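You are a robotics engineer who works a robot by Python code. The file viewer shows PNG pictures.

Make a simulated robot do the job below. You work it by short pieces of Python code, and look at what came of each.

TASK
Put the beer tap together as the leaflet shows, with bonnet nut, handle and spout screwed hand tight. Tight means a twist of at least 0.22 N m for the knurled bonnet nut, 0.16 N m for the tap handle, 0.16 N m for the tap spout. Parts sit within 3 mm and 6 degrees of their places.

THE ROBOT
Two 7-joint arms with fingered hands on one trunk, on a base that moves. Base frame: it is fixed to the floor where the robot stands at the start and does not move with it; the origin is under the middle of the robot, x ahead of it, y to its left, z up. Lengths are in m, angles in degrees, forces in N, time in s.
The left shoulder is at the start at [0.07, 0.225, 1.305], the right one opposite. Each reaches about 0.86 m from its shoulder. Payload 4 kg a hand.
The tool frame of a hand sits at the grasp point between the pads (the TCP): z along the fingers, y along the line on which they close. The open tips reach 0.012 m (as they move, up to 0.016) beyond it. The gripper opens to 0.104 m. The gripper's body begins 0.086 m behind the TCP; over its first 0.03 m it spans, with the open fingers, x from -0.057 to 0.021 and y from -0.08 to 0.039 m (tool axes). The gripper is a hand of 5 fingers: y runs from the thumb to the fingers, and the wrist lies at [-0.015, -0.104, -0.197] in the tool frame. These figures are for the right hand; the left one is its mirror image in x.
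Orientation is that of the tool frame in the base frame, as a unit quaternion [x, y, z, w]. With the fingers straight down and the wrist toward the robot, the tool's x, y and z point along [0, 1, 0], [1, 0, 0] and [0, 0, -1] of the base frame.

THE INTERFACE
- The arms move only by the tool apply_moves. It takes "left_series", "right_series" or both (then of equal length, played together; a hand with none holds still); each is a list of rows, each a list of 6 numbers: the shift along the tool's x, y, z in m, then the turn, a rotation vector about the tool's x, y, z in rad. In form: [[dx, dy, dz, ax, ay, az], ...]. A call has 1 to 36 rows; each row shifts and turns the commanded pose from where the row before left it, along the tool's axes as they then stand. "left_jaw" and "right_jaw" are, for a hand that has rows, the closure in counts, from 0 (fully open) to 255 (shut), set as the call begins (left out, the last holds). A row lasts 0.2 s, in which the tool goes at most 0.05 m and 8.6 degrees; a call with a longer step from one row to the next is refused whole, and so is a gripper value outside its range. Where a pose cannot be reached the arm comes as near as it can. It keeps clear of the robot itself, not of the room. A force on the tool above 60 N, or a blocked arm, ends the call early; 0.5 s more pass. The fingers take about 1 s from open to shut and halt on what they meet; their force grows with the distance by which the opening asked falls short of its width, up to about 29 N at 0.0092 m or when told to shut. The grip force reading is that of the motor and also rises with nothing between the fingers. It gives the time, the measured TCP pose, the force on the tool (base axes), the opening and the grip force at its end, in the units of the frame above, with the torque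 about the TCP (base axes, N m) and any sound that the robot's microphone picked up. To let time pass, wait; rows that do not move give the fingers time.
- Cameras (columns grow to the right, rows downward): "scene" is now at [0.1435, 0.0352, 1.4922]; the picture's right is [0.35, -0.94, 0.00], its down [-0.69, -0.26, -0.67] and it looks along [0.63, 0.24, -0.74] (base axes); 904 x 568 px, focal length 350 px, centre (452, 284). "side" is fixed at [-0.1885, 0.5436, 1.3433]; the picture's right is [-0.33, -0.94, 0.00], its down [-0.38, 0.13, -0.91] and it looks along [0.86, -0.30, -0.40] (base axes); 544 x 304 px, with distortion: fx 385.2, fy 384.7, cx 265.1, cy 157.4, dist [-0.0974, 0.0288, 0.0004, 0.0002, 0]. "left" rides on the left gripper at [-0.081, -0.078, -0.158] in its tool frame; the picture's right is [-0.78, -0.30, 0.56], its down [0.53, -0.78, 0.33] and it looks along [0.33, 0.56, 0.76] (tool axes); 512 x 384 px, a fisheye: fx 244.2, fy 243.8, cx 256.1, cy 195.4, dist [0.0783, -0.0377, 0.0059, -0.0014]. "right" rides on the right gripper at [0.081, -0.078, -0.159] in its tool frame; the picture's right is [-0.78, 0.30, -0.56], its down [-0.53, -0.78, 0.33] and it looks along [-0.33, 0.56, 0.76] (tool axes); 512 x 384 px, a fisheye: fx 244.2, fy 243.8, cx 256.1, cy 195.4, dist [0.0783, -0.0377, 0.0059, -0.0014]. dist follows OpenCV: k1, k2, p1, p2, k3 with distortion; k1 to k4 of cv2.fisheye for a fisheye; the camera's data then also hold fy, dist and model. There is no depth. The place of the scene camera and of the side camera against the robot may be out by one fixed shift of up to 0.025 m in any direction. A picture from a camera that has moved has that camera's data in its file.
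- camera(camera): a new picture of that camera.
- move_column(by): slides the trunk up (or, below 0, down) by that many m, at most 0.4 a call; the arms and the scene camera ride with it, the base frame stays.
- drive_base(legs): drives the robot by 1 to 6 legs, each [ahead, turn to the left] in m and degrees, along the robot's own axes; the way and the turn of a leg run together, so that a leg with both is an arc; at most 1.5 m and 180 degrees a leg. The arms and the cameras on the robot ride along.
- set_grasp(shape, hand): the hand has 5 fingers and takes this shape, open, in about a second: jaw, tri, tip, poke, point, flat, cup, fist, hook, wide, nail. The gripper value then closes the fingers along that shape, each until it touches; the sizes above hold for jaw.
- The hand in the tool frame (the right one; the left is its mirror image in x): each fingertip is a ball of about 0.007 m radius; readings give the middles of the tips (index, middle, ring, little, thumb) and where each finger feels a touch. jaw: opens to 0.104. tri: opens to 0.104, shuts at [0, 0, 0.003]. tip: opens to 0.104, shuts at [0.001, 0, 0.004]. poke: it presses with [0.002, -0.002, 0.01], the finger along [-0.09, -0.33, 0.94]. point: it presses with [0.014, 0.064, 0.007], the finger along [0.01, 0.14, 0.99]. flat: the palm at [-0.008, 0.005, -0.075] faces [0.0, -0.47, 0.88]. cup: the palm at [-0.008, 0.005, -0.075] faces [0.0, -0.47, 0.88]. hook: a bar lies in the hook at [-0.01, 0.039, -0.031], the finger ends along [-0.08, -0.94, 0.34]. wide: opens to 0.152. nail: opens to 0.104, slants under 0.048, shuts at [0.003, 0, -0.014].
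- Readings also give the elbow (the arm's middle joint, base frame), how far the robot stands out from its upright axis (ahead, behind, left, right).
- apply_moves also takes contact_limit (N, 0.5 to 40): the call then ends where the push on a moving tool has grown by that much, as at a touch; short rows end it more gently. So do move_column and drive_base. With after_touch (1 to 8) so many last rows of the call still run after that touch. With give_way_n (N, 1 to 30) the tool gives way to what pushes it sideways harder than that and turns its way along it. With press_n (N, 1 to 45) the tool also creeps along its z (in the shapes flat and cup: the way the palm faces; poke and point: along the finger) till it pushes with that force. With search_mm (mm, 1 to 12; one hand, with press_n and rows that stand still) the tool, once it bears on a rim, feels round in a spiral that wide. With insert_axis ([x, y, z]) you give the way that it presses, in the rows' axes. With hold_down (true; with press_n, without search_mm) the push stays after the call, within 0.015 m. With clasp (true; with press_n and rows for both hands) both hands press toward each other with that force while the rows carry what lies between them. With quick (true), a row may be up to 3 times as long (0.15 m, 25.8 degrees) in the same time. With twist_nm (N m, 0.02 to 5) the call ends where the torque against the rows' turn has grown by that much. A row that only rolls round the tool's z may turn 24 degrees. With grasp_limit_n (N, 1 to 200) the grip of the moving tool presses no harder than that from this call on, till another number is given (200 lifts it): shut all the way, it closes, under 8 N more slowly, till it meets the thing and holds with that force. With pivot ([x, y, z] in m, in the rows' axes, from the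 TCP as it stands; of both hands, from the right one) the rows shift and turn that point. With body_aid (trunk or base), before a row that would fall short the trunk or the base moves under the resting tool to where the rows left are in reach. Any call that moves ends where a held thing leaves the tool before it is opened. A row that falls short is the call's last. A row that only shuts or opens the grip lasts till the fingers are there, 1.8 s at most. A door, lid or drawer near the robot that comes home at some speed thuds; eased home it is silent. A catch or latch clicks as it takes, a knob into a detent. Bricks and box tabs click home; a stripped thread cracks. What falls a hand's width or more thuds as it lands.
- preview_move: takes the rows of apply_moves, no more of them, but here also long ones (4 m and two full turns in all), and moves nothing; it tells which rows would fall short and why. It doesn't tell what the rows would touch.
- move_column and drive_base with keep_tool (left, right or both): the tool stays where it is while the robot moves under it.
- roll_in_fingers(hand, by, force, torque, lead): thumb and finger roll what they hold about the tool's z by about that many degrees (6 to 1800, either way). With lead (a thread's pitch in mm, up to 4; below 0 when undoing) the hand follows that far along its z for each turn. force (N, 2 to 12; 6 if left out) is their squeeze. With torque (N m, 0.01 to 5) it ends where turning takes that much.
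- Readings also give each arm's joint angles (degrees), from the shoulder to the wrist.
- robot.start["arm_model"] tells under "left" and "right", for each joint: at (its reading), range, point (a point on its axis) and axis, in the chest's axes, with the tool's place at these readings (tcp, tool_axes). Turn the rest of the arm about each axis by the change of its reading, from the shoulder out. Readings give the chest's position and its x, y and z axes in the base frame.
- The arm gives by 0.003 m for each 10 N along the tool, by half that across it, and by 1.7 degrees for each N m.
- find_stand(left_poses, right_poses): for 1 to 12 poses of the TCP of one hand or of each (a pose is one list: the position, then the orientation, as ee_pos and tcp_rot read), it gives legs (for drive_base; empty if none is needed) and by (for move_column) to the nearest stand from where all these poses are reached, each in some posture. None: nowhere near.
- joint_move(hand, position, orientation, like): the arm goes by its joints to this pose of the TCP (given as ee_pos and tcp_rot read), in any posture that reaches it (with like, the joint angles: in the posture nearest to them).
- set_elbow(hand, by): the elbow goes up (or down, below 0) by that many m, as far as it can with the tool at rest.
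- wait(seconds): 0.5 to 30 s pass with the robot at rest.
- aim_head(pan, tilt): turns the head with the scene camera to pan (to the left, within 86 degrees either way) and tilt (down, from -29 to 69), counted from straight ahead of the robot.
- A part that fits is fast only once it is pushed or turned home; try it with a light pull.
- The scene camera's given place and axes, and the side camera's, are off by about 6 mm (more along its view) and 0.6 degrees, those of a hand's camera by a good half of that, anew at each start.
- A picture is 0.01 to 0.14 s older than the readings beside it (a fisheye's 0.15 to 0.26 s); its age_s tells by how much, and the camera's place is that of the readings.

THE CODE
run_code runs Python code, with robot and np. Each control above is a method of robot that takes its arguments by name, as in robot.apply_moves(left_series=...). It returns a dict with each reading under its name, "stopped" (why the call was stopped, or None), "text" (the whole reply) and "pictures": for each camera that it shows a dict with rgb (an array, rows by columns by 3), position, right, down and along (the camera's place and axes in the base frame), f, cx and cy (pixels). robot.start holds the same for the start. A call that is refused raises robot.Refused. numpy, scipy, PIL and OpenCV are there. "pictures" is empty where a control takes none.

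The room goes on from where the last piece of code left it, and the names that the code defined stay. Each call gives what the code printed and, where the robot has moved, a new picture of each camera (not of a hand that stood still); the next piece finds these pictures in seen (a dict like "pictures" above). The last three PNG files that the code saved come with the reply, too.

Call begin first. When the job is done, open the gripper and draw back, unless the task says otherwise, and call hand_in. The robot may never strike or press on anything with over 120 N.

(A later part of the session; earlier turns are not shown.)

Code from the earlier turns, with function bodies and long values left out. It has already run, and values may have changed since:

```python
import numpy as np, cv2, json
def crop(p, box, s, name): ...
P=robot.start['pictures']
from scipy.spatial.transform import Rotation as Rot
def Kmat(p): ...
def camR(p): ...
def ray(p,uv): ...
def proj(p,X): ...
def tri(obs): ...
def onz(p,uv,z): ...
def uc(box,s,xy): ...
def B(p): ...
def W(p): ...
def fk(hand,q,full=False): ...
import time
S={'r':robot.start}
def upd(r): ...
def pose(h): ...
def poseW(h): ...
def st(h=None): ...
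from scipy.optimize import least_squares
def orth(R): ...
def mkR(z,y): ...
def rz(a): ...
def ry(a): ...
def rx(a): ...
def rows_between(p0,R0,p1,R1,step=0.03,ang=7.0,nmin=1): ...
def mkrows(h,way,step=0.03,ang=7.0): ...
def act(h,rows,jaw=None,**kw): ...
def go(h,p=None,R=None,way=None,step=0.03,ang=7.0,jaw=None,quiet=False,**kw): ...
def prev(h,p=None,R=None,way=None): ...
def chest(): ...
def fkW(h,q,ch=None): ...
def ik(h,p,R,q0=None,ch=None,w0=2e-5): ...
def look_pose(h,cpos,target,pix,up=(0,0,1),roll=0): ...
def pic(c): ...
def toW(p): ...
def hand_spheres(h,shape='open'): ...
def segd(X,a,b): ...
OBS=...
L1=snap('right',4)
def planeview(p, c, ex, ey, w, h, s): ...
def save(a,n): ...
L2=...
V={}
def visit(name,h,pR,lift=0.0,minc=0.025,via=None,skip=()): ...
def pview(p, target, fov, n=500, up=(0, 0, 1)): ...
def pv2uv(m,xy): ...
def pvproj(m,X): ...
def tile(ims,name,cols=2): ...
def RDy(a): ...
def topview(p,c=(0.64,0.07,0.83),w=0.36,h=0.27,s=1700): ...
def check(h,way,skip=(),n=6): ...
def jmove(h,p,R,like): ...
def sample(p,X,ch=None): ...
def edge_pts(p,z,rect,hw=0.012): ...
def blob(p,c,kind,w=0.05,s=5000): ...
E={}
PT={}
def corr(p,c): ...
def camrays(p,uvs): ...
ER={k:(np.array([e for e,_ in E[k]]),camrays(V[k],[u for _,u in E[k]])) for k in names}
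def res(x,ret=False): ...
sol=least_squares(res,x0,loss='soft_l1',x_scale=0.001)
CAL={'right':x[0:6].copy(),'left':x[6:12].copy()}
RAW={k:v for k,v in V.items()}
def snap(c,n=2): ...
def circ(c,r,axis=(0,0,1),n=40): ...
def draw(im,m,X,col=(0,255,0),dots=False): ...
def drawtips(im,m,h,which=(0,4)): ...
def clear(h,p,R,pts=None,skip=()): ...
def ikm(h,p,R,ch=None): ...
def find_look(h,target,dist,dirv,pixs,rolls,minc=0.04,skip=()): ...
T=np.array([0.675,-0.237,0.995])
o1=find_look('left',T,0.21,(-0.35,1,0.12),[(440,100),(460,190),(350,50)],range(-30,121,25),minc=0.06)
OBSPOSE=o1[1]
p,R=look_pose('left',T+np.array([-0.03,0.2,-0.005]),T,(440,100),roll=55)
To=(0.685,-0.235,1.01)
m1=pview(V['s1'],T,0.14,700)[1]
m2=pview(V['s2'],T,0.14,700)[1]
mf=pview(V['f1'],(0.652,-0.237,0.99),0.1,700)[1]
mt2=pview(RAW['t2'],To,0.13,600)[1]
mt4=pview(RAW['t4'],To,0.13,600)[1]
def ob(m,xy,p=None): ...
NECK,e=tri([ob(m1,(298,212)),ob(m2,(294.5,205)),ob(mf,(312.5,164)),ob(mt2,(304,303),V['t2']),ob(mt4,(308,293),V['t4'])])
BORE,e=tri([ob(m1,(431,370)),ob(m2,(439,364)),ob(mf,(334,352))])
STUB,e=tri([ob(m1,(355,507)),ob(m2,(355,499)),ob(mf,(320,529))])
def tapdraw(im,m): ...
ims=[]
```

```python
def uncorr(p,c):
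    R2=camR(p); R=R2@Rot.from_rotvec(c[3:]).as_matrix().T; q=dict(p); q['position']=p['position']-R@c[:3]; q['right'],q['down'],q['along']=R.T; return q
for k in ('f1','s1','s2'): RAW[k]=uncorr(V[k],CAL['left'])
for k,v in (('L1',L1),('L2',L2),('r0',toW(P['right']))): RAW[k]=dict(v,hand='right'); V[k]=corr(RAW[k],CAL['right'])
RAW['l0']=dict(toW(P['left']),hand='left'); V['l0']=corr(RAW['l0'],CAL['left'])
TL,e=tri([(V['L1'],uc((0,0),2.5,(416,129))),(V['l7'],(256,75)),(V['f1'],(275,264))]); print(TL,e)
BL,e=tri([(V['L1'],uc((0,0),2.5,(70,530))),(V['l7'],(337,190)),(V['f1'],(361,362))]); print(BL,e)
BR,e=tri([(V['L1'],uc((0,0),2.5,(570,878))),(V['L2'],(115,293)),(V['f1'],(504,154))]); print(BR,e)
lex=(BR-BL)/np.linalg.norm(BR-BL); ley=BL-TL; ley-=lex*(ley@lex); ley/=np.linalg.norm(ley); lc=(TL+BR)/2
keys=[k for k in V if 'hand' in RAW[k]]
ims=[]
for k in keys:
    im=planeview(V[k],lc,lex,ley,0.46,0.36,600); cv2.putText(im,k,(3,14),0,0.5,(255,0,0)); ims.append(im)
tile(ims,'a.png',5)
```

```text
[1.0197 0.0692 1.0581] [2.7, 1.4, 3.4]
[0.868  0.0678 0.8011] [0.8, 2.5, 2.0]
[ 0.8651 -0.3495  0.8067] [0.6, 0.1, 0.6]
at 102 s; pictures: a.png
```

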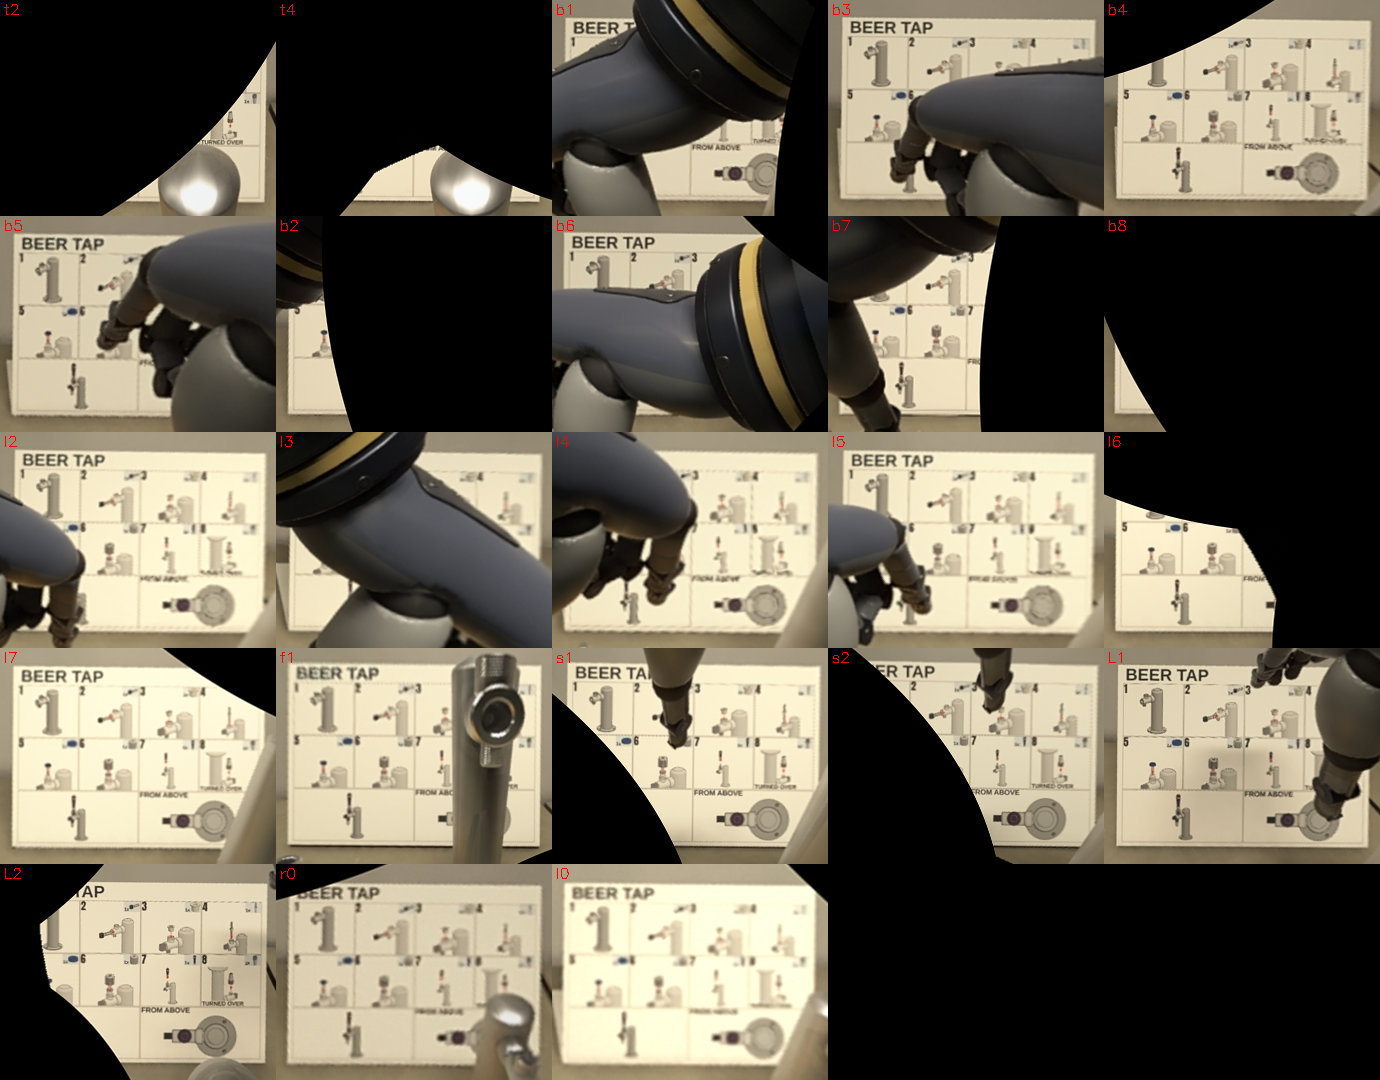

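```python
s=1600; Wd,Hd=0.46,0.36
REC={k:planeview(V[k],lc,lex,ley,Wd,Hd,s) for k in keys}
G={k:cv2.GaussianBlur(REC[k][...,2].astype(np.float32)+REC[k][...,1],(0,0),1.5) for k in keys}
ny,nx=G['L1'].shape
def rec2uv(k,xy): return proj(V[k],lc+(xy[0]-nx/2)/s*lex+(xy[1]-ny/2)/s*ley)
feats=[]
for ref,(xa,xb,ya,yb) in (('L1',(25,360,25,545)),('L2',(370,705,35,500))):
    m=np.zeros((ny,nx),np.uint8); m[ya:yb,xa:xb]=1
    c=cv2.goodFeaturesToTrack(G[ref],28,0.03,42,mask=m,blockSize=15)[:,0].astype(int)
    feats+=[(ref,tuple(a)) for a in c]
OBSV=[]; hw=22; sw=20
for j,(ref,(x_,y_)) in enumerate(feats):
    if min(x_,y_)<hw or x_>nx-hw-1 or y_>ny-hw-1: continue
    t=G[ref][y_-hw:y_+hw+1,x_-hw:x_+hw+1]
    for k in keys:
        Gp=np.pad(G[k],sw,mode='edge'); win=Gp[y_-hw:y_+hw+1+2*sw,x_-hw:x_+hw+1+2*sw]
        if REC[k][y_-hw:y_+hw+1,x_-hw:x_+hw+1].max(2).min()<8: continue
        cc=cv2.matchTemplate(win,t,cv2.TM_CCOEFF_NORMED); b,a=np.unravel_index(cc.argmax(),cc.shape)
        if cc.max()<0.88 or min(a,b)<1 or max(a,b)>2*sw-1: continue
        gx=(cc[b,a+1]-cc[b,a-1])/2; gy=(cc[b+1,a]-cc[b-1,a])/2
        H=np.array([[cc[b,a+1]-2*cc[b,a]+cc[b,a-1],(cc[b+1,a+1]+cc[b-1,a-1]-cc[b+1,a-1]-cc[b-1,a+1])/4],[0,cc[b+1,a]-2*cc[b,a]+cc[b-1,a]]]);H[1,0]=H[0,1]
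        d=-np.linalg.solve(H,[gx,gy])
        if np.abs(d).max()>1.2: continue
        OBSV.append((k,j,rec2uv(k,(x_+a-sw+d[0],y_+b-sw+d[1]))))
from collections import Counter
cnt=Counter(j for k,j,u in OBSV); OBSV=[o for o in OBSV if cnt[o[1]]>=3]
print(Counter(k for k,j,u in OBSV),len(feats))
js=sorted({j for k,j,u in OBSV}); jm={j:i for i,j in enumerate(js)}
F0=np.array([[(feats[j][1][0]-nx/2)/s,(feats[j][1][1]-ny/2)/s] for j in js])
TAPOB=[(0,'s1',pv2uv(m1,(298,212))),(0,'s2',pv2uv(m2,(294.5,205))),(0,'f1',pv2uv(mf,(312.5,164))),(0,'t2',pv2uv(mt2,(304,303))),(0,'t4',pv2uv(mt4,(308,293))),
 (1,'s1',pv2uv(m1,(431,370))),(1,'s2',pv2uv(m2,(439,364))),(1,'f1',pv2uv(mf,(334,352))),(2,'s1',pv2uv(m1,(355,507))),(2,'s2',pv2uv(m2,(355,499))),(2,'f1',pv2uv(mf,(320,529)))]
BYK={k:([jm[j] for kk,j,u in OBSV if kk==k],np.array([u for kk,j,u in OBSV if kk==k])) for k in keys}
def corr2(p,c,intr):
    q=corr(p,c); q['f']=p['f']*(1+intr[0]); q['fy']=p['fy']*(1+intr[0]); q['cx']=p['cx']+intr[1]*244; q['cy']=p['cy']+intr[2]*244; q['dist']=np.array(p['dist'])+[intr[3],0,0,0]; return q
nV=len(keys); nF=len(js)
def res2(x,si,sp,ret=False):
    out=[];info={}
    cal={'right':x[0:6],'left':x[6:12]}; u0,u1,v0,v1,z,yaw=x[12:18]; pts={'white':x[18:21],'blue':x[21:24]}
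    intr={'right':x[24:28],'left':x[28:32]}; pl=x[32:35]; tp=x[35:44].reshape(3,3)
    F=x[44:44+2*nF].reshape(-1,2); nrm=np.cross(lex,ley)
    X3=lc+F[:,:1]*lex+F[:,1:]*ley+(pl[0]+F@pl[1:])[:,None]*nrm
    DV=x[44+2*nF:].reshape(-1,6)
    for i,k in enumerate(keys):
        h=RAW[k]['hand']; p=corr2(RAW[k],cal[h]+DV[i],intr[h]); R=camR(p); o=p['position']; info[k]=[]
        if k in E:
            e=ER[k][0]; d=camrays(p,[u for _,u in E[k]])@R.T; X=o+d*((z-o[2])/d[:,2])[:,None]
            Y=(X-[0.65,0.07,0])@rz(np.degrees(yaw))+[0.65,0.07,0]
            r=np.where(e==0,Y[:,0]-u0,np.where(e==1,Y[:,0]-u1,np.where(e==2,Y[:,1]-v0,Y[:,1]-v1)))
            out.append(r/0.0007); info[k].append(('edge',round(float(np.median(abs(r)))*1000,2)))
            for n in pts:
                b=PT[k][n]
                if b is not None and b[4]>0.995: out.append((proj(p,pts[n])-b[0])/0.2)
        if len(BYK[k][0]):
            r=proj(p,X3[BYK[k][0]])-BYK[k][1]; out.append(r.ravel()/0.3); info[k].append(('leaf',round(float(np.median(abs(r))),2)))
        for a,kk,uv in TAPOB:
            if kk==k: r=proj(p,tp[a])-uv; out.append(r/0.5); info[k].append(('tap',r.round(1)))
        out.append(DV[i]/np.array([sp[0]]*3+[sp[1]]*3))
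    out.append(x[:12]/np.array(([0.004]*3+[0.008]*3)*2)); out.append(x[24:32]/si)
    return info if ret else np.concatenate(out)
x0=np.r_[sol.x[:24],np.zeros(11),NECK,BORE,STUB,F0.ravel(),np.zeros(6*nV)]
t0=time.time()
solA=least_squares(res2,x0,loss='soft_l1',x_scale=0.001,args=(1e-5,(0.0004,0.0015)),max_nfev=12)
print(time.time()-t0,solA.cost,solA.x[:44]); 
for k,v in res2(solA.x,1e-5,(0.0004,0.0015),True).items(): print(k,v,(solA.x[44+2*nF:].reshape(-1,6)[keys.index(k)]*1000).round(1))
```

```text
Counter({'l7': 50, 'l0': 49, 'r0': 46, 'b4': 46, 'l2': 43, 'L1': 43, 'l5': 41, 'L2': 38, 'f1': 36, 's1': 35, 'l4': 29, 's2': 28, 'b5': 25, 'b3': 22, 'b7': 13, 'l6': 13, 'b6': 11, 'b1': 8, 'l3': 6, 't2': 3, 'b2': 2, 'b8': 1}) 54
66.50580954551697 304.8952013220111 [-0.0003 -0.0011  0.002  -0.0076  0.0069  0.0027  0.0009  0.0021  0.0015 -0.0036  0.0007 -0.0027  0.5463  0.7552 -0.0871  0.2119  0.8092 -0.0061
  0.6515 -0.0307  0.8279  0.7212  0.1118  0.8154  0.     -0.     -0.     -0.     -0.     -0.     -0.      0.     -0.0043  0.0056  0.0095  0.6835
 -0.2378  1.0214  0.6549 -0.237   0.9895  0.6714 -0.2366  0.9612]
t2 [('leaf', 0.16), ('tap', array([0.2, 0.3]))] [ 0.2 -0.2  0.1 -0.5  0.3  0.2]
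t4 [('tap', array([-0.2,  0.1]))] [-0.2  0.1 -0.1 -0.1 -0.5 -0.2]
b1 [('edge', 0.27), ('leaf', 0.08)] [ 0.1 -0.  -0.6  0.7  0.1 -2.1]
b3 [('edge', 0.13), ('leaf', 0.04)] [ 0.3 -0.1  0.3  0.1 -1.4  0.6]
b4 [('edge', 0.17), ('leaf', 0.04)] [ 0.3  0.1 -0.6 -1.5  0.6 -1.4]
b5 [('edge', 0.21), ('leaf', 0.03)] [ 0.2 -0.5  0.1  0.6  3.  -0.1]
b2 [('edge', 0.15), ('leaf', 0.1)] [-0.  -0.4  0.1  1.8  0.2  1.7]
b6 [('edge', 0.18), ('leaf', 0.04)] [-0.4  0.3  0.2 -0.6  0.1  0.3]
b7 [('edge', 0.12), ('leaf', 0.04)] [-0.1  0.2 -0.  -0.3 -0.1  0.1]
b8 [('edge', 0.23), ('leaf', 0.18)] [-0.  -0.3 -0.1  0.7 -2.1  5.2]
l2 [('edge', 0.25), ('leaf', 0.04)] [ 0.   0.3  0.6 -1.   0.4  0.9]
l3 [('edge', 0.17), ('leaf', 0.07)] [ 0.2 -0.6 -0.6  1.2  0.6 -0.1]
l4 [('edge', 0.23), ('leaf', 0.08)] [-0.   0.4  0.5 -0.  -0.5 -0.2]
l5 [('edge', 0.14), ('leaf', 0.06)] [ 0.  -0.2  0.1  0.2  0.8  0.7]
l6 [('edge', 0.21), ('leaf', 0.04)] [-0.1 -0.  -0.4 -0.5  0.2 -1.1]
l7 [('edge', 0.29), ('leaf', 0.03)] [-0.1  0.   0.8  2.1 -1.2 -1.3]
f1 [('leaf', 0.04), ('tap', array([ 0.9, -0.3])), ('tap', array([-0.3, -0.2])), ('tap', array([-1.1, -0.4]))] [-0.5 -1.   0.1 -0.8  0.3  0.3]
s1 [('leaf', 0.03), ('tap', array([ 0.5, -0.1])), ('tap', array([1.4, 0. ])), ('tap', array([ 0.1, -0.1]))] [-0.1  0.1 -0.1 -0.2 -1.   0.5]
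s2 [('leaf', 0.11), ('tap', array([ 1.7, -0.2])), ('tap', array([-0.1,  0.3])), ('tap', array([1.5, 0.3]))] [ 0.4  0.5 -0.7 -0.8 -1.7 -0.1]
L1 [('leaf', 0.04)] [ 0.   0.4  0.3 -0.2  0.6 -1.4]
L2 [('leaf', 0.03)] [-0.4  0.3 -0.  -0.5 -1.3 -0.7]
r0 [('leaf', 0.04)] [ 0.5  0.1 -0.1  0.1  1.   0.4]
l0 [('leaf', 0.03)] [ 0.1 -0.1 -0.   1.1  1.7  0.2]
at 102 s; pictures: none, as the robot has not moved
```

```python
xA=solA.x; CAL={'right':xA[0:6].copy(),'left':xA[6:12].copy()}
DV=xA[44+2*nF:].reshape(-1,6)
for i,k in enumerate(keys): V[k]=corr(RAW[k],CAL[RAW[k]['hand']]+DV[i])
NECK,BORE,STUB=xA[35:44].reshape(3,3).copy()
ims=[];MM={}
for k in ('s1','s2','f1','t2','t4','l4'):
    im,m=pview(V[k],T,0.1,500); tapdraw(im,m); ims.append(im); MM[k]=m
tile(ims,'a.png',3)
tile([topview(V[n],c=(0.65,0.065,0.809),w=0.32,h=0.24,s=2200) for n in ('b3','b4','l6','l2')],'b.png',2)
```

```text
at 102 s; pictures: a.png, b.png
```

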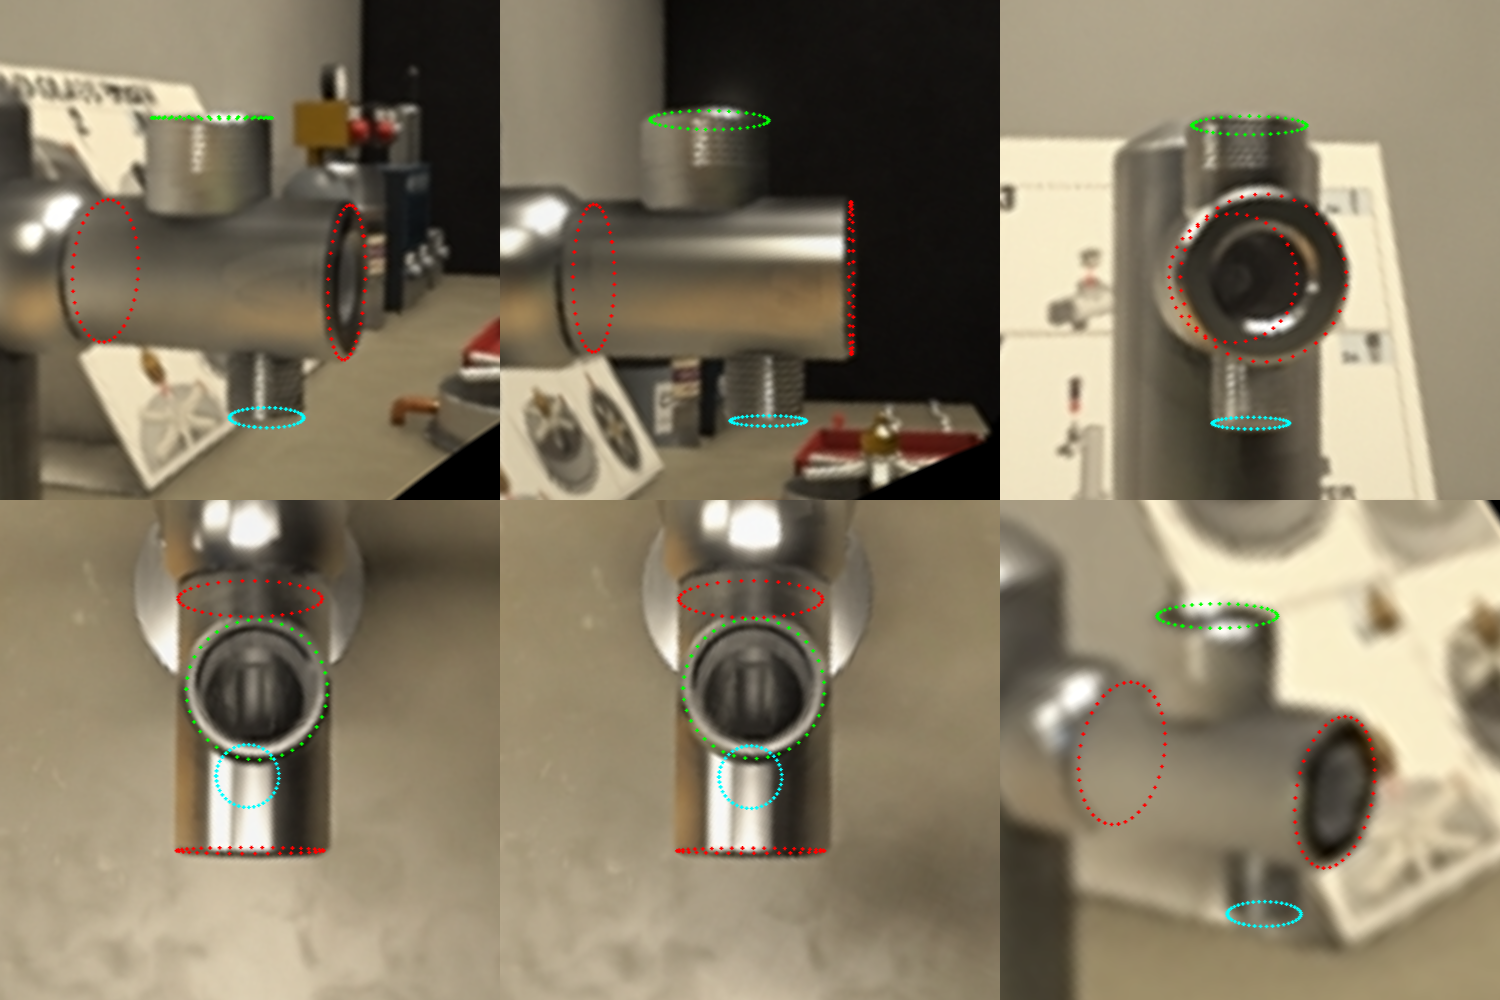

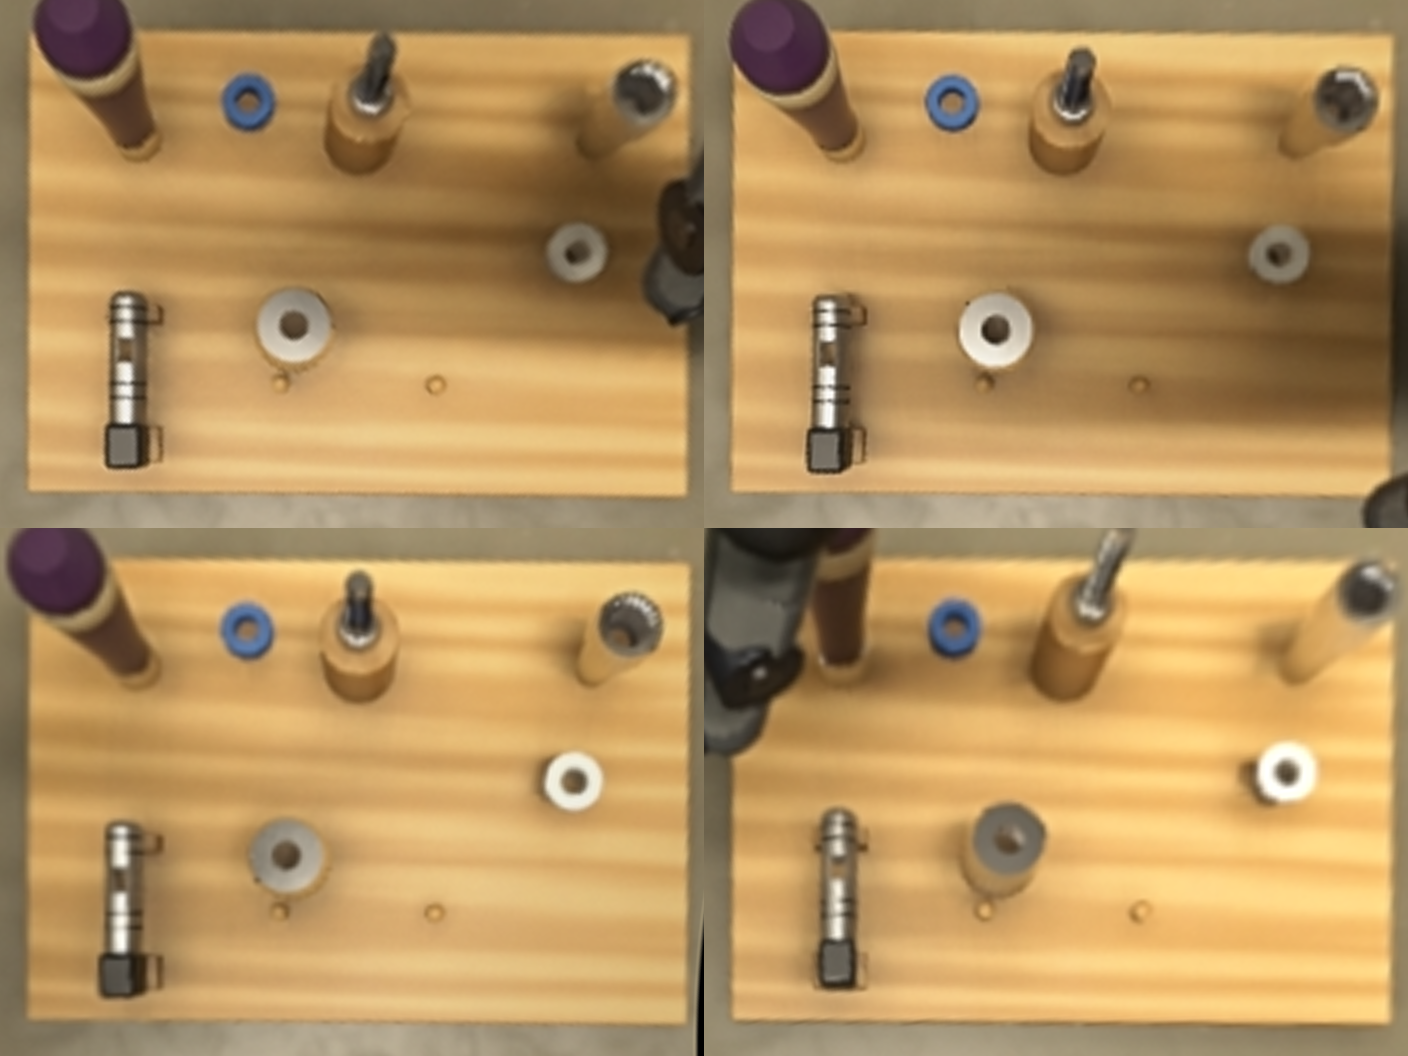

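```python
NECK=np.array([0.6838,-0.2377,1.0215]);BORE=np.array([0.6548,-0.2373,0.9895]);STUB=np.array([0.6718,-0.2373,0.961]); ZB=0.8092
sc=snap('scene')
for uv in [(35,355),(165,355),(195,325),(75,300)]: print('crate',onz(sc,uv,0.88))
for uv in [(275,290),(298,260),(197,288)]: print('glass',onz(sc,uv,0.82))
OBS['crate']=((0.54,0.55,0.84),(0.72,0.55,0.84),0.06)
print('plunger side'); o1=find_look('left',(0.595,0.163,0.825),0.2,(-0.1,1,0.5),[(440,100),(460,190),(350,50),(420,290)],range(-180,180,30),minc=0.035)
print('front'); o2=find_look('left',(0.65,0.09,0.84),0.25,(-1,0.0,0.3),[(440,100),(460,190),(350,50),(380,200)],range(-60,150,30),minc=0.035)
```

```text
crate [0.5957 0.8055 0.88  ]
crate [0.5953 0.554  0.88  ]
crate [0.6642 0.5282 0.88  ]
crate [0.7294 0.8201 0.88  ]
glass [0.8052 0.4321 0.82  ]
glass [0.9068 0.4043 0.82  ]
glass [0.8119 0.6262 0.82  ]
plunger side
0 (440, 100) -180 [0.462 0.184 0.932] [-0.02 -0.98  0.22] [-0.58 -0.17 -0.8 ] [ 35.  62. -76.  87. -36.  74. -86.] {'table': 0.053, 'crate': 0.1, 'plunger': 0.119, 'glasses': 0.129}
1 (440, 100) 90 [0.674 0.183 0.977] [ 0.7  -0.68 -0.24] [-0.6  -0.73  0.33] [  74.   49. -125.   72. -147.  -67.  150.] {'handle': 0.049, 'table': 0.077, 'glasses': 0.082, 'lever': 0.106}
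2 (440, 100) 120 [0.599 0.165 0.997] [ 0.57 -0.82  0.03] [-0.82 -0.57 -0.04] [  74.   54. -124.   81. -161.  -70.  126.] {'table': 0.076, 'handle': 0.076, 'crate': 0.12, 'glasses': 0.123}
3 (440, 100) 150 [0.522 0.166 0.98 ] [ 0.31 -0.93  0.2 ] [-0.82 -0.36 -0.45] [ 35.  60. -70.  87. -24.  74. -58.] {'table': 0.077, 'crate': 0.119, 'plunger': 0.128, 'glasses': 0.131}
4 (460, 190) 120 [0.559 0.157 0.977] [ 0.32 -0.94 -0.13] [-0.95 -0.32  0.04] [  85.   43. -144.   77. -161.  -80.  130.] {'handle': 0.076, 'table': 0.077, 'glasses': 0.1, 'crate': 0.121}
5 (460, 190) 150 [0.494 0.167 0.944] [ 0.13 -0.99 -0.07] [-0.91 -0.09 -0.41] [ 46.  59. -82.  87. -35.  77. -46.] {'table': 0.079, 'crate': 0.122, 'plunger': 0.124, 'glasses': 0.129}
6 (350, 50) -180 [0.519 0.162 0.967] [ 0.29 -0.86  0.42] [-0.45 -0.51 -0.73] [  71.   56. -132.   89. -161.  -62.   59.] {'table': 0.076, 'plunger': 0.087, 'crate': 0.103, 'nut': 0.119}
7 (350, 50) 120 [0.663 0.175 0.97 ] [ 0.83 -0.56 -0.08] [-0.56 -0.82 -0.15] [  71.   56. -117.   87. -151.  -45.  120.] {'handle': 0.055, 'table': 0.078, 'lever': 0.082, 'nut': 0.095}
8 (350, 50) 150 [0.591 0.16  0.986] [ 0.64 -0.73  0.24] [-0.59 -0.66 -0.46] [  65.   60. -115.   91. -161.  -53.   93.] {'table': 0.076, 'plunger': 0.099, 'handle': 0.099, 'nut': 0.103}
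9 (420, 290) 90 [0.577 0.149 0.952] [ 0.08 -0.91 -0.41] [-0.79 -0.31  0.53] [  77.   33. -140.   58. -159.  -95.  169.] {'glasses': 0.039, 'handle': 0.052, 'plunger': 0.073, 'table': 0.077}
10 (420, 290) 120 [0.519 0.155 0.929] [ 0.06 -0.91 -0.42] [-0.99 -0.11  0.1 ] [ 58.  49. -93.  76. -31.  84. -11.] {'plunger': 0.076, 'table': 0.08, 'glasses': 0.084, 'nut': 0.089}
11 (420, 290) 150 [0.481 0.174 0.884] [ 0.05 -0.9  -0.43] [-0.93  0.12 -0.36] [  60.   55. -100.   89.  -48.   69.  -30.] {'table': 0.035, 'plunger': 0.063, 'nut': 0.101, 'crate': 0.126}
front
0 (440, 100) 60 [0.548 0.225 0.947] [ 0.68  0.6  -0.42] [ 0.67 -0.28  0.68] [  39.   41. -108.  115.  -57. -112.   75.] {'table': 0.088, 'handle': 0.104, 'plunger': 0.105, 'nut': 0.156}
1 (440, 100) 90 [0.565 0.17  1.002] [ 0.77  0.63 -0.11] [ 0.6  -0.66  0.44] [  43.   38. -109.  117.  -64. -105.   41.] {'handle': 0.115, 'plunger': 0.141, 'lever': 0.143, 'table': 0.152}
2 (440, 100) 120 [0.571 0.094 1.023] [0.86 0.48 0.18] [ 0.48 -0.87  0.05] [  55.   28. -121.  116.  -58. -103.   16.] {'lever': 0.129, 'handle': 0.152, 'plunger': 0.158, 'table': 0.159}
3 (460, 190) 30 [0.55  0.227 0.908] [ 0.82  0.32 -0.48] [0.46 0.14 0.88] [  27.   42.  -98.  104.  -67. -107.  115.] {'table': 0.037, 'plunger': 0.055, 'handle': 0.114, 'nut': 0.131}
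4 (460, 190) 60 [0.568 0.191 0.969] [ 0.87  0.38 -0.3 ] [ 0.44 -0.37  0.82] [  36.   44. -105.  111.  -73. -100.   84.] {'plunger': 0.088, 'table': 0.102, 'handle': 0.11, 'nut': 0.137}
5 (460, 190) 90 [0.579 0.127 1.004] [ 0.93  0.35 -0.11] [ 0.35 -0.77  0.53] [  48.   40. -114.  116.  -71.  -91.   54.] {'handle': 0.126, 'plunger': 0.127, 'lever': 0.136, 'nut': 0.143}
6 (460, 190) 120 [0.579 0.054 1.005] [0.97 0.22 0.04] [ 0.22 -0.97  0.08] [  67.   26. -133.  118.  -54.  -93.   32.] {'lever': 0.136, 'handle': 0.137, 'nut': 0.147, 'spout': 0.155}
7 (350, 50) 60 [0.537 0.235 0.878] [ 0.42  0.57 -0.71] [ 0.9  -0.14  0.41] [  49.   41. -115.  116.  -26. -107.   87.] {'table': 0.035, 'plunger': 0.069, 'handle': 0.096, 'nut': 0.114}
8 (350, 50) 90 [0.558 0.214 0.947] [ 0.52  0.77 -0.36] [ 0.85 -0.45  0.26] [  46.   37. -107.  118.  -39. -112.   47.] {'handle': 0.072, 'plunger': 0.107, 'table': 0.114, 'nut': 0.12}
9 (350, 50) 120 [0.573 0.159 0.997] [0.64 0.77 0.03] [ 0.77 -0.64 -0.02] [  47.   29. -108.  115.  -47. -112.   13.] {'handle': 0.083, 'lever': 0.108, 'nut': 0.123, 'plunger': 0.143}
10 (380, 200) 60 [0.592 0.162 0.922] [ 0.82  0.21 -0.53] [ 0.56 -0.42  0.72] [  48.   43. -115.  111.  -58.  -88.   93.] {'plunger': 0.038, 'handle': 0.059, 'table': 0.061, 'lever': 0.091}
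11 (380, 200) 90 [0.6   0.122 0.949] [ 0.86  0.31 -0.39] [ 0.47 -0.78  0.41] [  64.   35. -129.  116.  -46.  -89.   66.] {'lever': 0.072, 'plunger': 0.078, 'handle': 0.092, 'nut': 0.098}
12 (380, 200) 120 [0.601 0.072 0.952] [ 0.92  0.34 -0.22] [ 0.34 -0.94 -0.03] [  68.   27. -129.  116.  -34.  -86.   35.] {'lever': 0.075, 'handle': 0.102, 'nut': 0.102, 'spout': 0.103}
at 102 s; pictures: none, as the robot has not moved
```

```python
visit('p1','left',o2[4],via=[(OBSPOSE[0]+[-0.03,0.02,0.04],OBSPOSE[1]),((0.60,0.12,1.08),o2[4][1])])
visit('p2','left',o2[12])
tile([pview(V[k],(0.64,0.11,0.85),0.22,750)[0] for k in ('p1','p2') if k in V],'a.png')
tile([pview(V[k],(0.68,0.0,0.85),0.18,750)[0] for k in ('p1','p2') if k in V],'b.png')
```

```text
clearance {'lever': 0.063, 'column': 0.078, 'handle': 0.08, 'plunger': 0.088} reach ok
left W [0.5674 0.1936 0.9687] z [ 0.877  0.376 -0.3  ] y [ 0.438 -0.368  0.82 ] F [-0.4  1.  -0.4] M [ 0.023 -0.022 -0.03 ] w 0.1041 gf 0.1 q [30.0, 45.4, -97.6, 111.9, -77.0, -95.1, 82.9]
  t 105.9 stopped None chest [0.1167 0.0005 1.305 ] base [0.1071, 0.0503, 24.9] {}
clearance {'lever': 0.075, 'plunger': 0.085, 'handle': 0.099, 'nut': 0.102} reach ok
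left W [0.6025 0.0727 0.9564] z [ 0.914  0.337 -0.224] y [ 0.339 -0.94  -0.032] F [ 0.1 -0.  -0.2] M [ 0.014 -0.018  0.02 ] w 0.1041 gf 0.0 q [47.6, 35.7, -104.6, 116.6, -42.7, -73.2, 18.8]
  t 108.8 stopped None chest [ 0.1183 -0.0007  1.3056] base [0.107, 0.0503, 24.9] {}
at 109 s; pictures: scene, left, side, a.png, b.png
```

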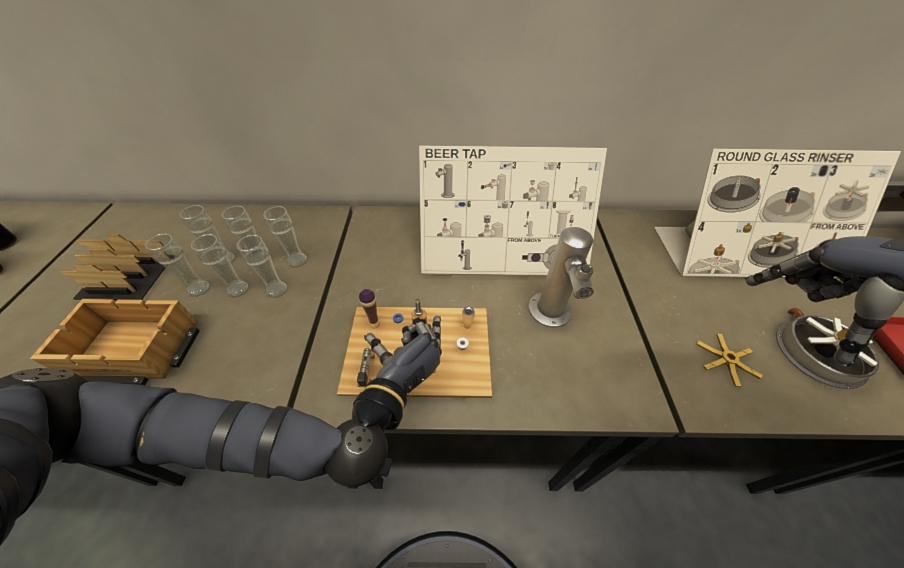

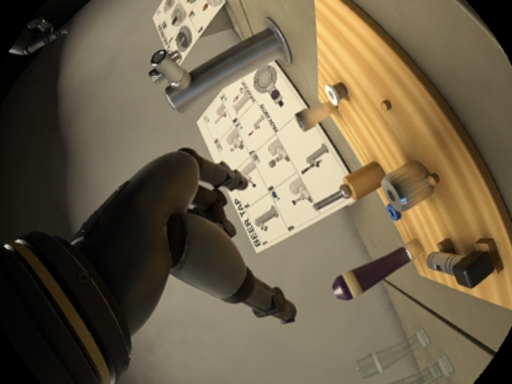

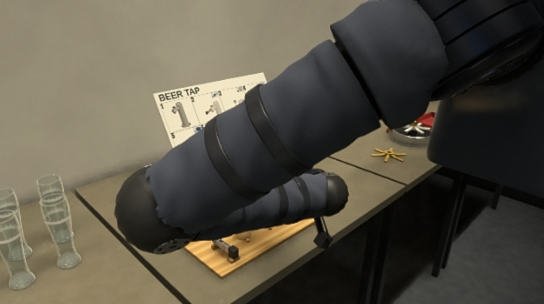

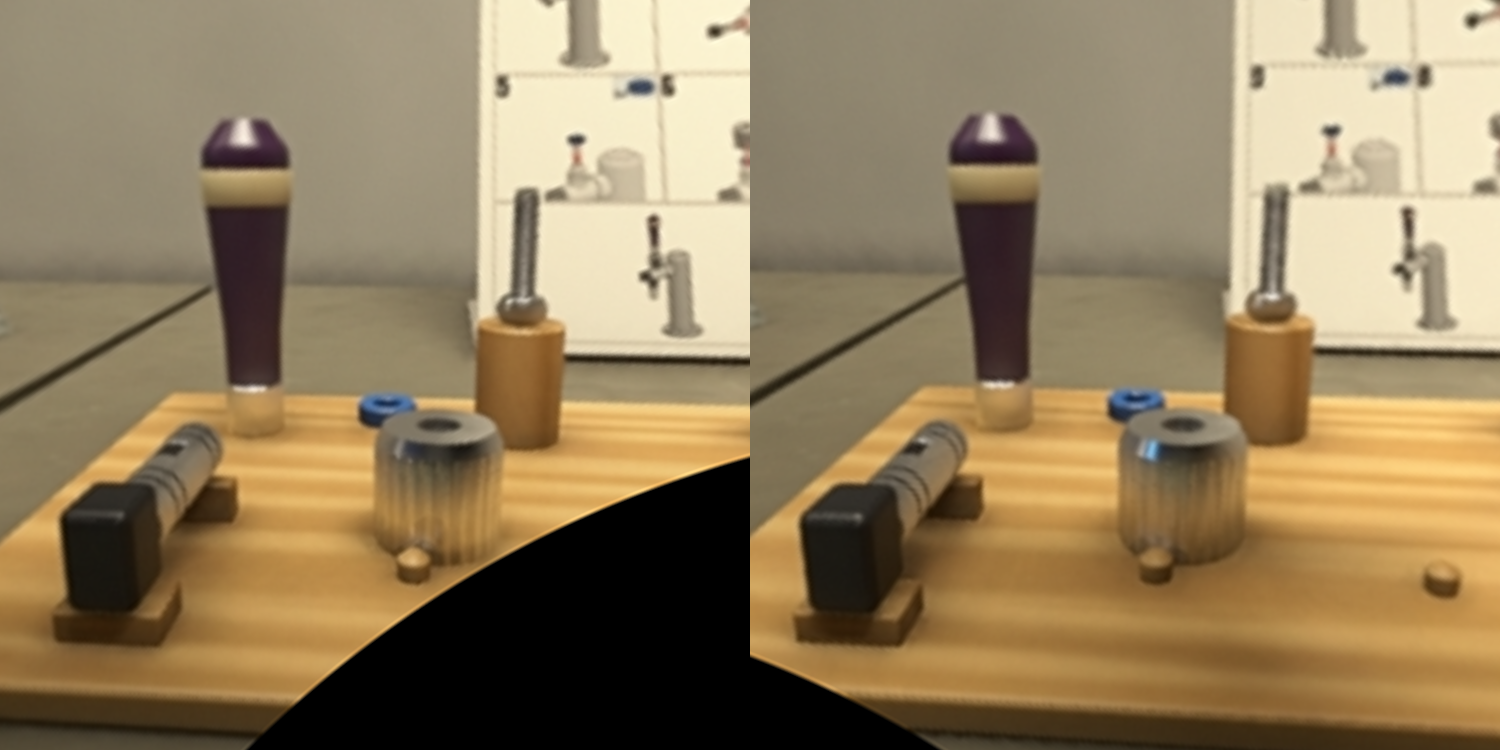

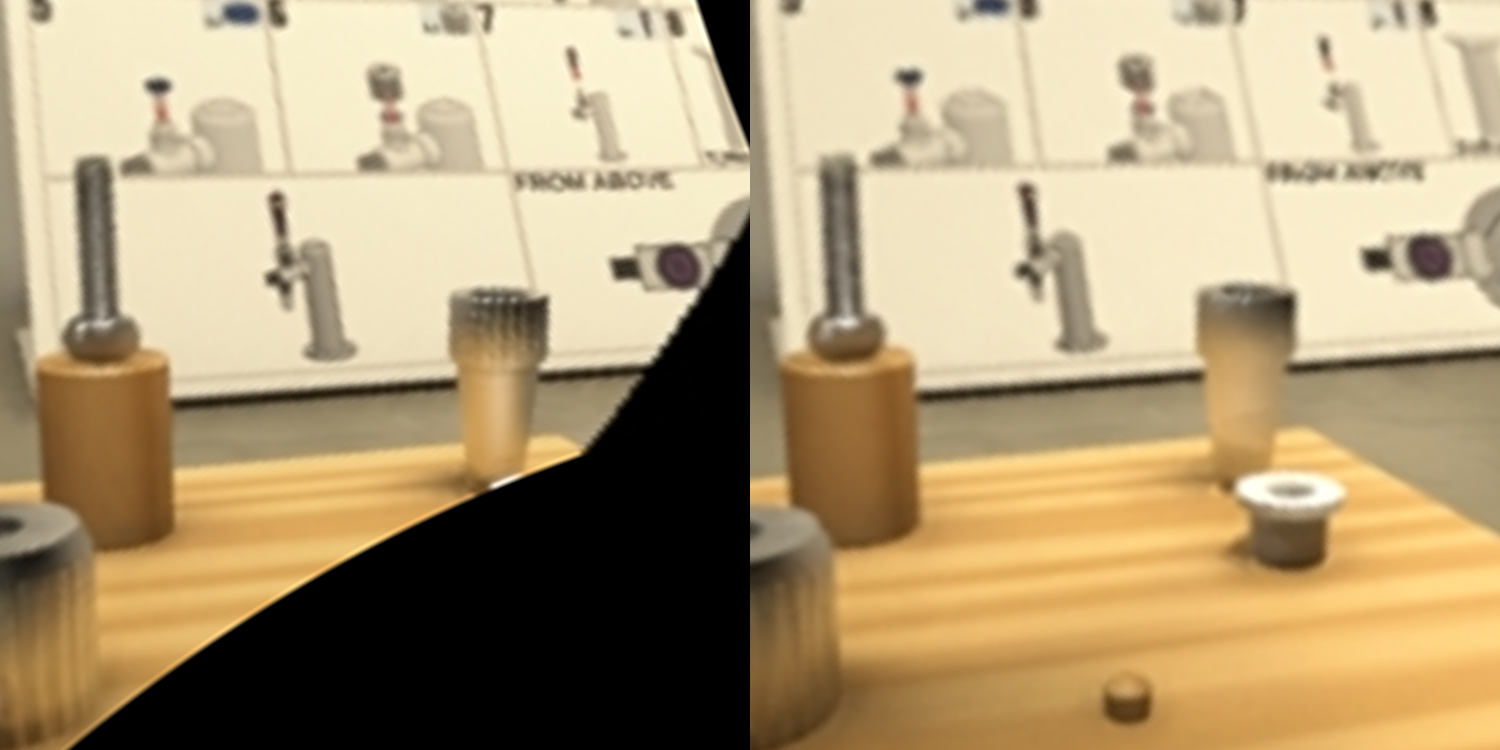

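```python
def tv(k,xy): return (V[k],proj(V[k],np.array([0.65-(xy[1]-264)/2200,0.065-(xy[0]-352)/2200,0.809])))
mA=pview(V['p2'],(0.64,0.11,0.85),0.22,750)[1]; mB=pview(V['p2'],(0.68,0.0,0.85),0.18,750)[1]
PP={}
PP['nut']=tri([tv('b3',(294,325)),tv('b4',(292,329)),tv('l6',(286,326)),tv('l2',(305,309)),ob(mA,(434,424))])
PP['levertop']=tri([tv('b3',(382,45)),tv('b4',(377,57)),tv('l6',(358,54)),ob(mA,(527,186))])
PP['ball']=tri([tv('b3',(372,97)),tv('b4',(369,100)),tv('l6',(358,96)),ob(mA,(521,305))])
PP['spout']=tri([tv('b3',(644,92)),tv('b4',(642,100)),tv('l6',(631,95)),tv('l2',(665,63)),ob(mB,(497,292))])
PP['knob']=tri([tv('b3',(122,447)),tv('b4',(120,451)),tv('l6',(117,447)),tv('l2',(132,435)),ob(mA,(97,497))])
PP['handle']=tri([tv('b3',(80,17)),tv('b4',(66,30)),tv('l6',(48,25)),ob(mA,(242,114))])
PP['slot']=tri([tv('b3',(125,351)),tv('b4',(123,354)),tv('l6',(120,352)),tv('l2',(135,339)),ob(mA,(163,449))])
for k,v in PP.items(): print(k,*v)
def box(c,hx,hy,hz,R=np.eye(3)):
    s=np.array([[-1,-1,-1],[1,-1,-1],[1,1,-1],[-1,1,-1],[-1,-1,-1],[-1,-1,1],[1,-1,1],[1,-1,-1],[1,-1,1],[1,1,1],[1,1,-1],[1,1,1],[-1,1,1],[-1,1,-1],[-1,1,1],[-1,-1,1]])
    return np.array(c)+(s*[hx,hy,hz])@R.T
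def plunger_draw(im,m,c,R=np.eye(3),col=(0,255,0)):
    # c: knob centre
    draw(im,m,box(c,*KN,R),col)
    for x in (KN[0],PL-0.002): draw(im,m,circ(c+R@[x,0,0],PR,R[:,0]),col,True)
    draw(im,m,[c+R@[SL+a,b,PR*0.9] for a,b in ((-.005,-.003),(.005,-.003),(.005,.003),(-.005,.003),(-.005,-.003))],(255,0,0))
KN=(0.009,0.008,0.011); PL=0.069; PR=0.0075; SL=0.04
KC=PP['knob'][0]-[0,0,KN[2]]
ims=[]
for k in ('p2','b3','l6','b7','l7','b1'):
    im,m=pview(V[k],(0.6,0.162,0.826),0.1,500); plunger_draw(im,m,KC); ims.append(im)
tile(ims,'a.png',3)
```

```text
nut [0.6181 0.0919 0.8431] [0.3, 0.2, 0.1, 0.3, 0.4]
levertop [0.706  0.0622 0.9011] [0.1, 0.4, 0.5, 0.0]
ball [0.7065 0.0618 0.8588] [1.1, 0.4, 0.8, 0.4]
spout [ 0.7055 -0.0435  0.8643] [0.2, 0.6, 0.2, 0.7, 0.3]
knob [0.5674 0.1631 0.8417] [0.2, 0.1, 1.0, 0.7, 0.9]
handle [0.7042 0.1606 0.925 ] [1.2, 0.9, 0.7, 1.4]
slot [0.6077 0.1627 0.8375] [0.1, 0.2, 0.4, 0.5, 0.9]
at 109 s; pictures: a.png
```

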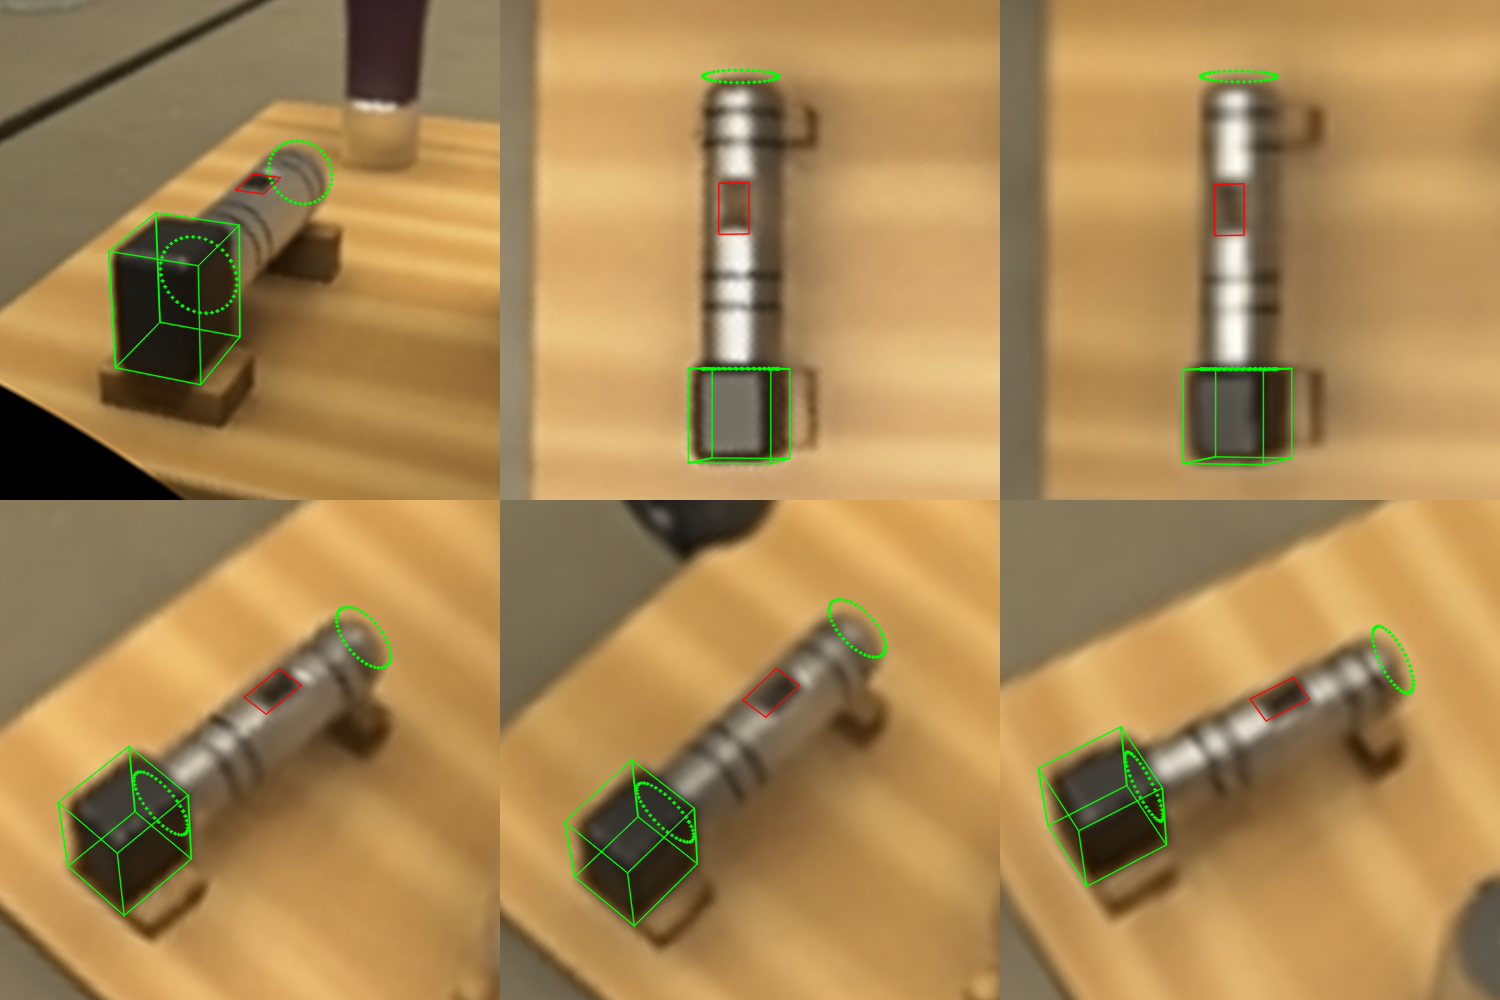

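```python
way=[((0.58,0.10,1.03),None),((0.55,0.22,1.08),RDy(-60))]
if check('left',way)>0.035: go('left',way=way)
p,R=np.array([0.55,-0.36,1.12]),RDy(40)
q=np.array(S['r']['right_joint angles'])
qB,e,pts=ik('right',p,R,[50,60,-55,115,70,-55,0]); print(qB,e)
ok=True
for t in np.linspace(0,1,7):
    a,Ra,pp=fkW('right',q+(qB-q)*t); c=clear('right',a,Ra,pp); print(a,c); ok&=min(c.values())>0.06
if ok: jmove('right',p,R,qB); st('right')
```

```text
clearance {'lever': 0.083, 'handle': 0.108, 'nut': 0.113, 'spout': 0.117} reach ok
left W [0.5504 0.2176 1.0786] z [ 0.  0. -1.] y [ 0.499 -0.867  0.   ] F [ 0.  -0.4  0.1] M [ 0.005 -0.013  0.02 ] w 0.1041 gf 0.0 q [78.3, 74.7, -82.5, 123.9, 93.4, -52.4, -13.7]
  t 112.7 stopped None chest [ 0.1187 -0.0004  1.3051] base [0.107, 0.0503, 24.9] {}
[ 54.6452  93.0666 -53.5303 118.6304 102.4486 -54.4187 -17.3643] 1.2357509788289957e-05
[ 0.519  -0.4202  1.1203] {'faucet': 0.193, 'neck': 0.195, 'stub': 0.205, 'column': 0.221}
[ 0.5745 -0.3825  1.169 ] {'neck': 0.195, 'column': 0.204, 'faucet': 0.204, 'stub': 0.215}
[ 0.6228 -0.3959  1.2137] {'column': 0.237, 'neck': 0.242, 'faucet': 0.244, 'stub': 0.256}
[ 0.6467 -0.4345  1.2197] {'neck': 0.259, 'column': 0.26, 'faucet': 0.263, 'stub': 0.274}
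[ 0.6395 -0.4539  1.1836] {'column': 0.242, 'neck': 0.256, 'faucet': 0.263, 'stub': 0.274}
[ 0.6043 -0.4263  1.1374] {'column': 0.188, 'neck': 0.189, 'faucet': 0.197, 'stub': 0.206}
[ 0.55 -0.36  1.12] {'neck': 0.137, 'faucet': 0.138, 'stub': 0.151, 'column': 0.163}
right W [ 0.5496 -0.3598  1.12  ] z [ 0.002  0.003 -1.   ] y [0.767 0.642 0.004] F [ 0.2  0.5 -0.2] M [ 0.005 -0.013 -0.02 ] w 0.1037 gf 0.0 q [46.2, 93.7, -45.4, 118.5, 103.5, -53.6, -17.9]
  t 117.4 stopped None chest [ 0.1175 -0.0002  1.3024] base [0.107, 0.0503, 24.9] {}
at 117 s; pictures: scene, right, left, side
```

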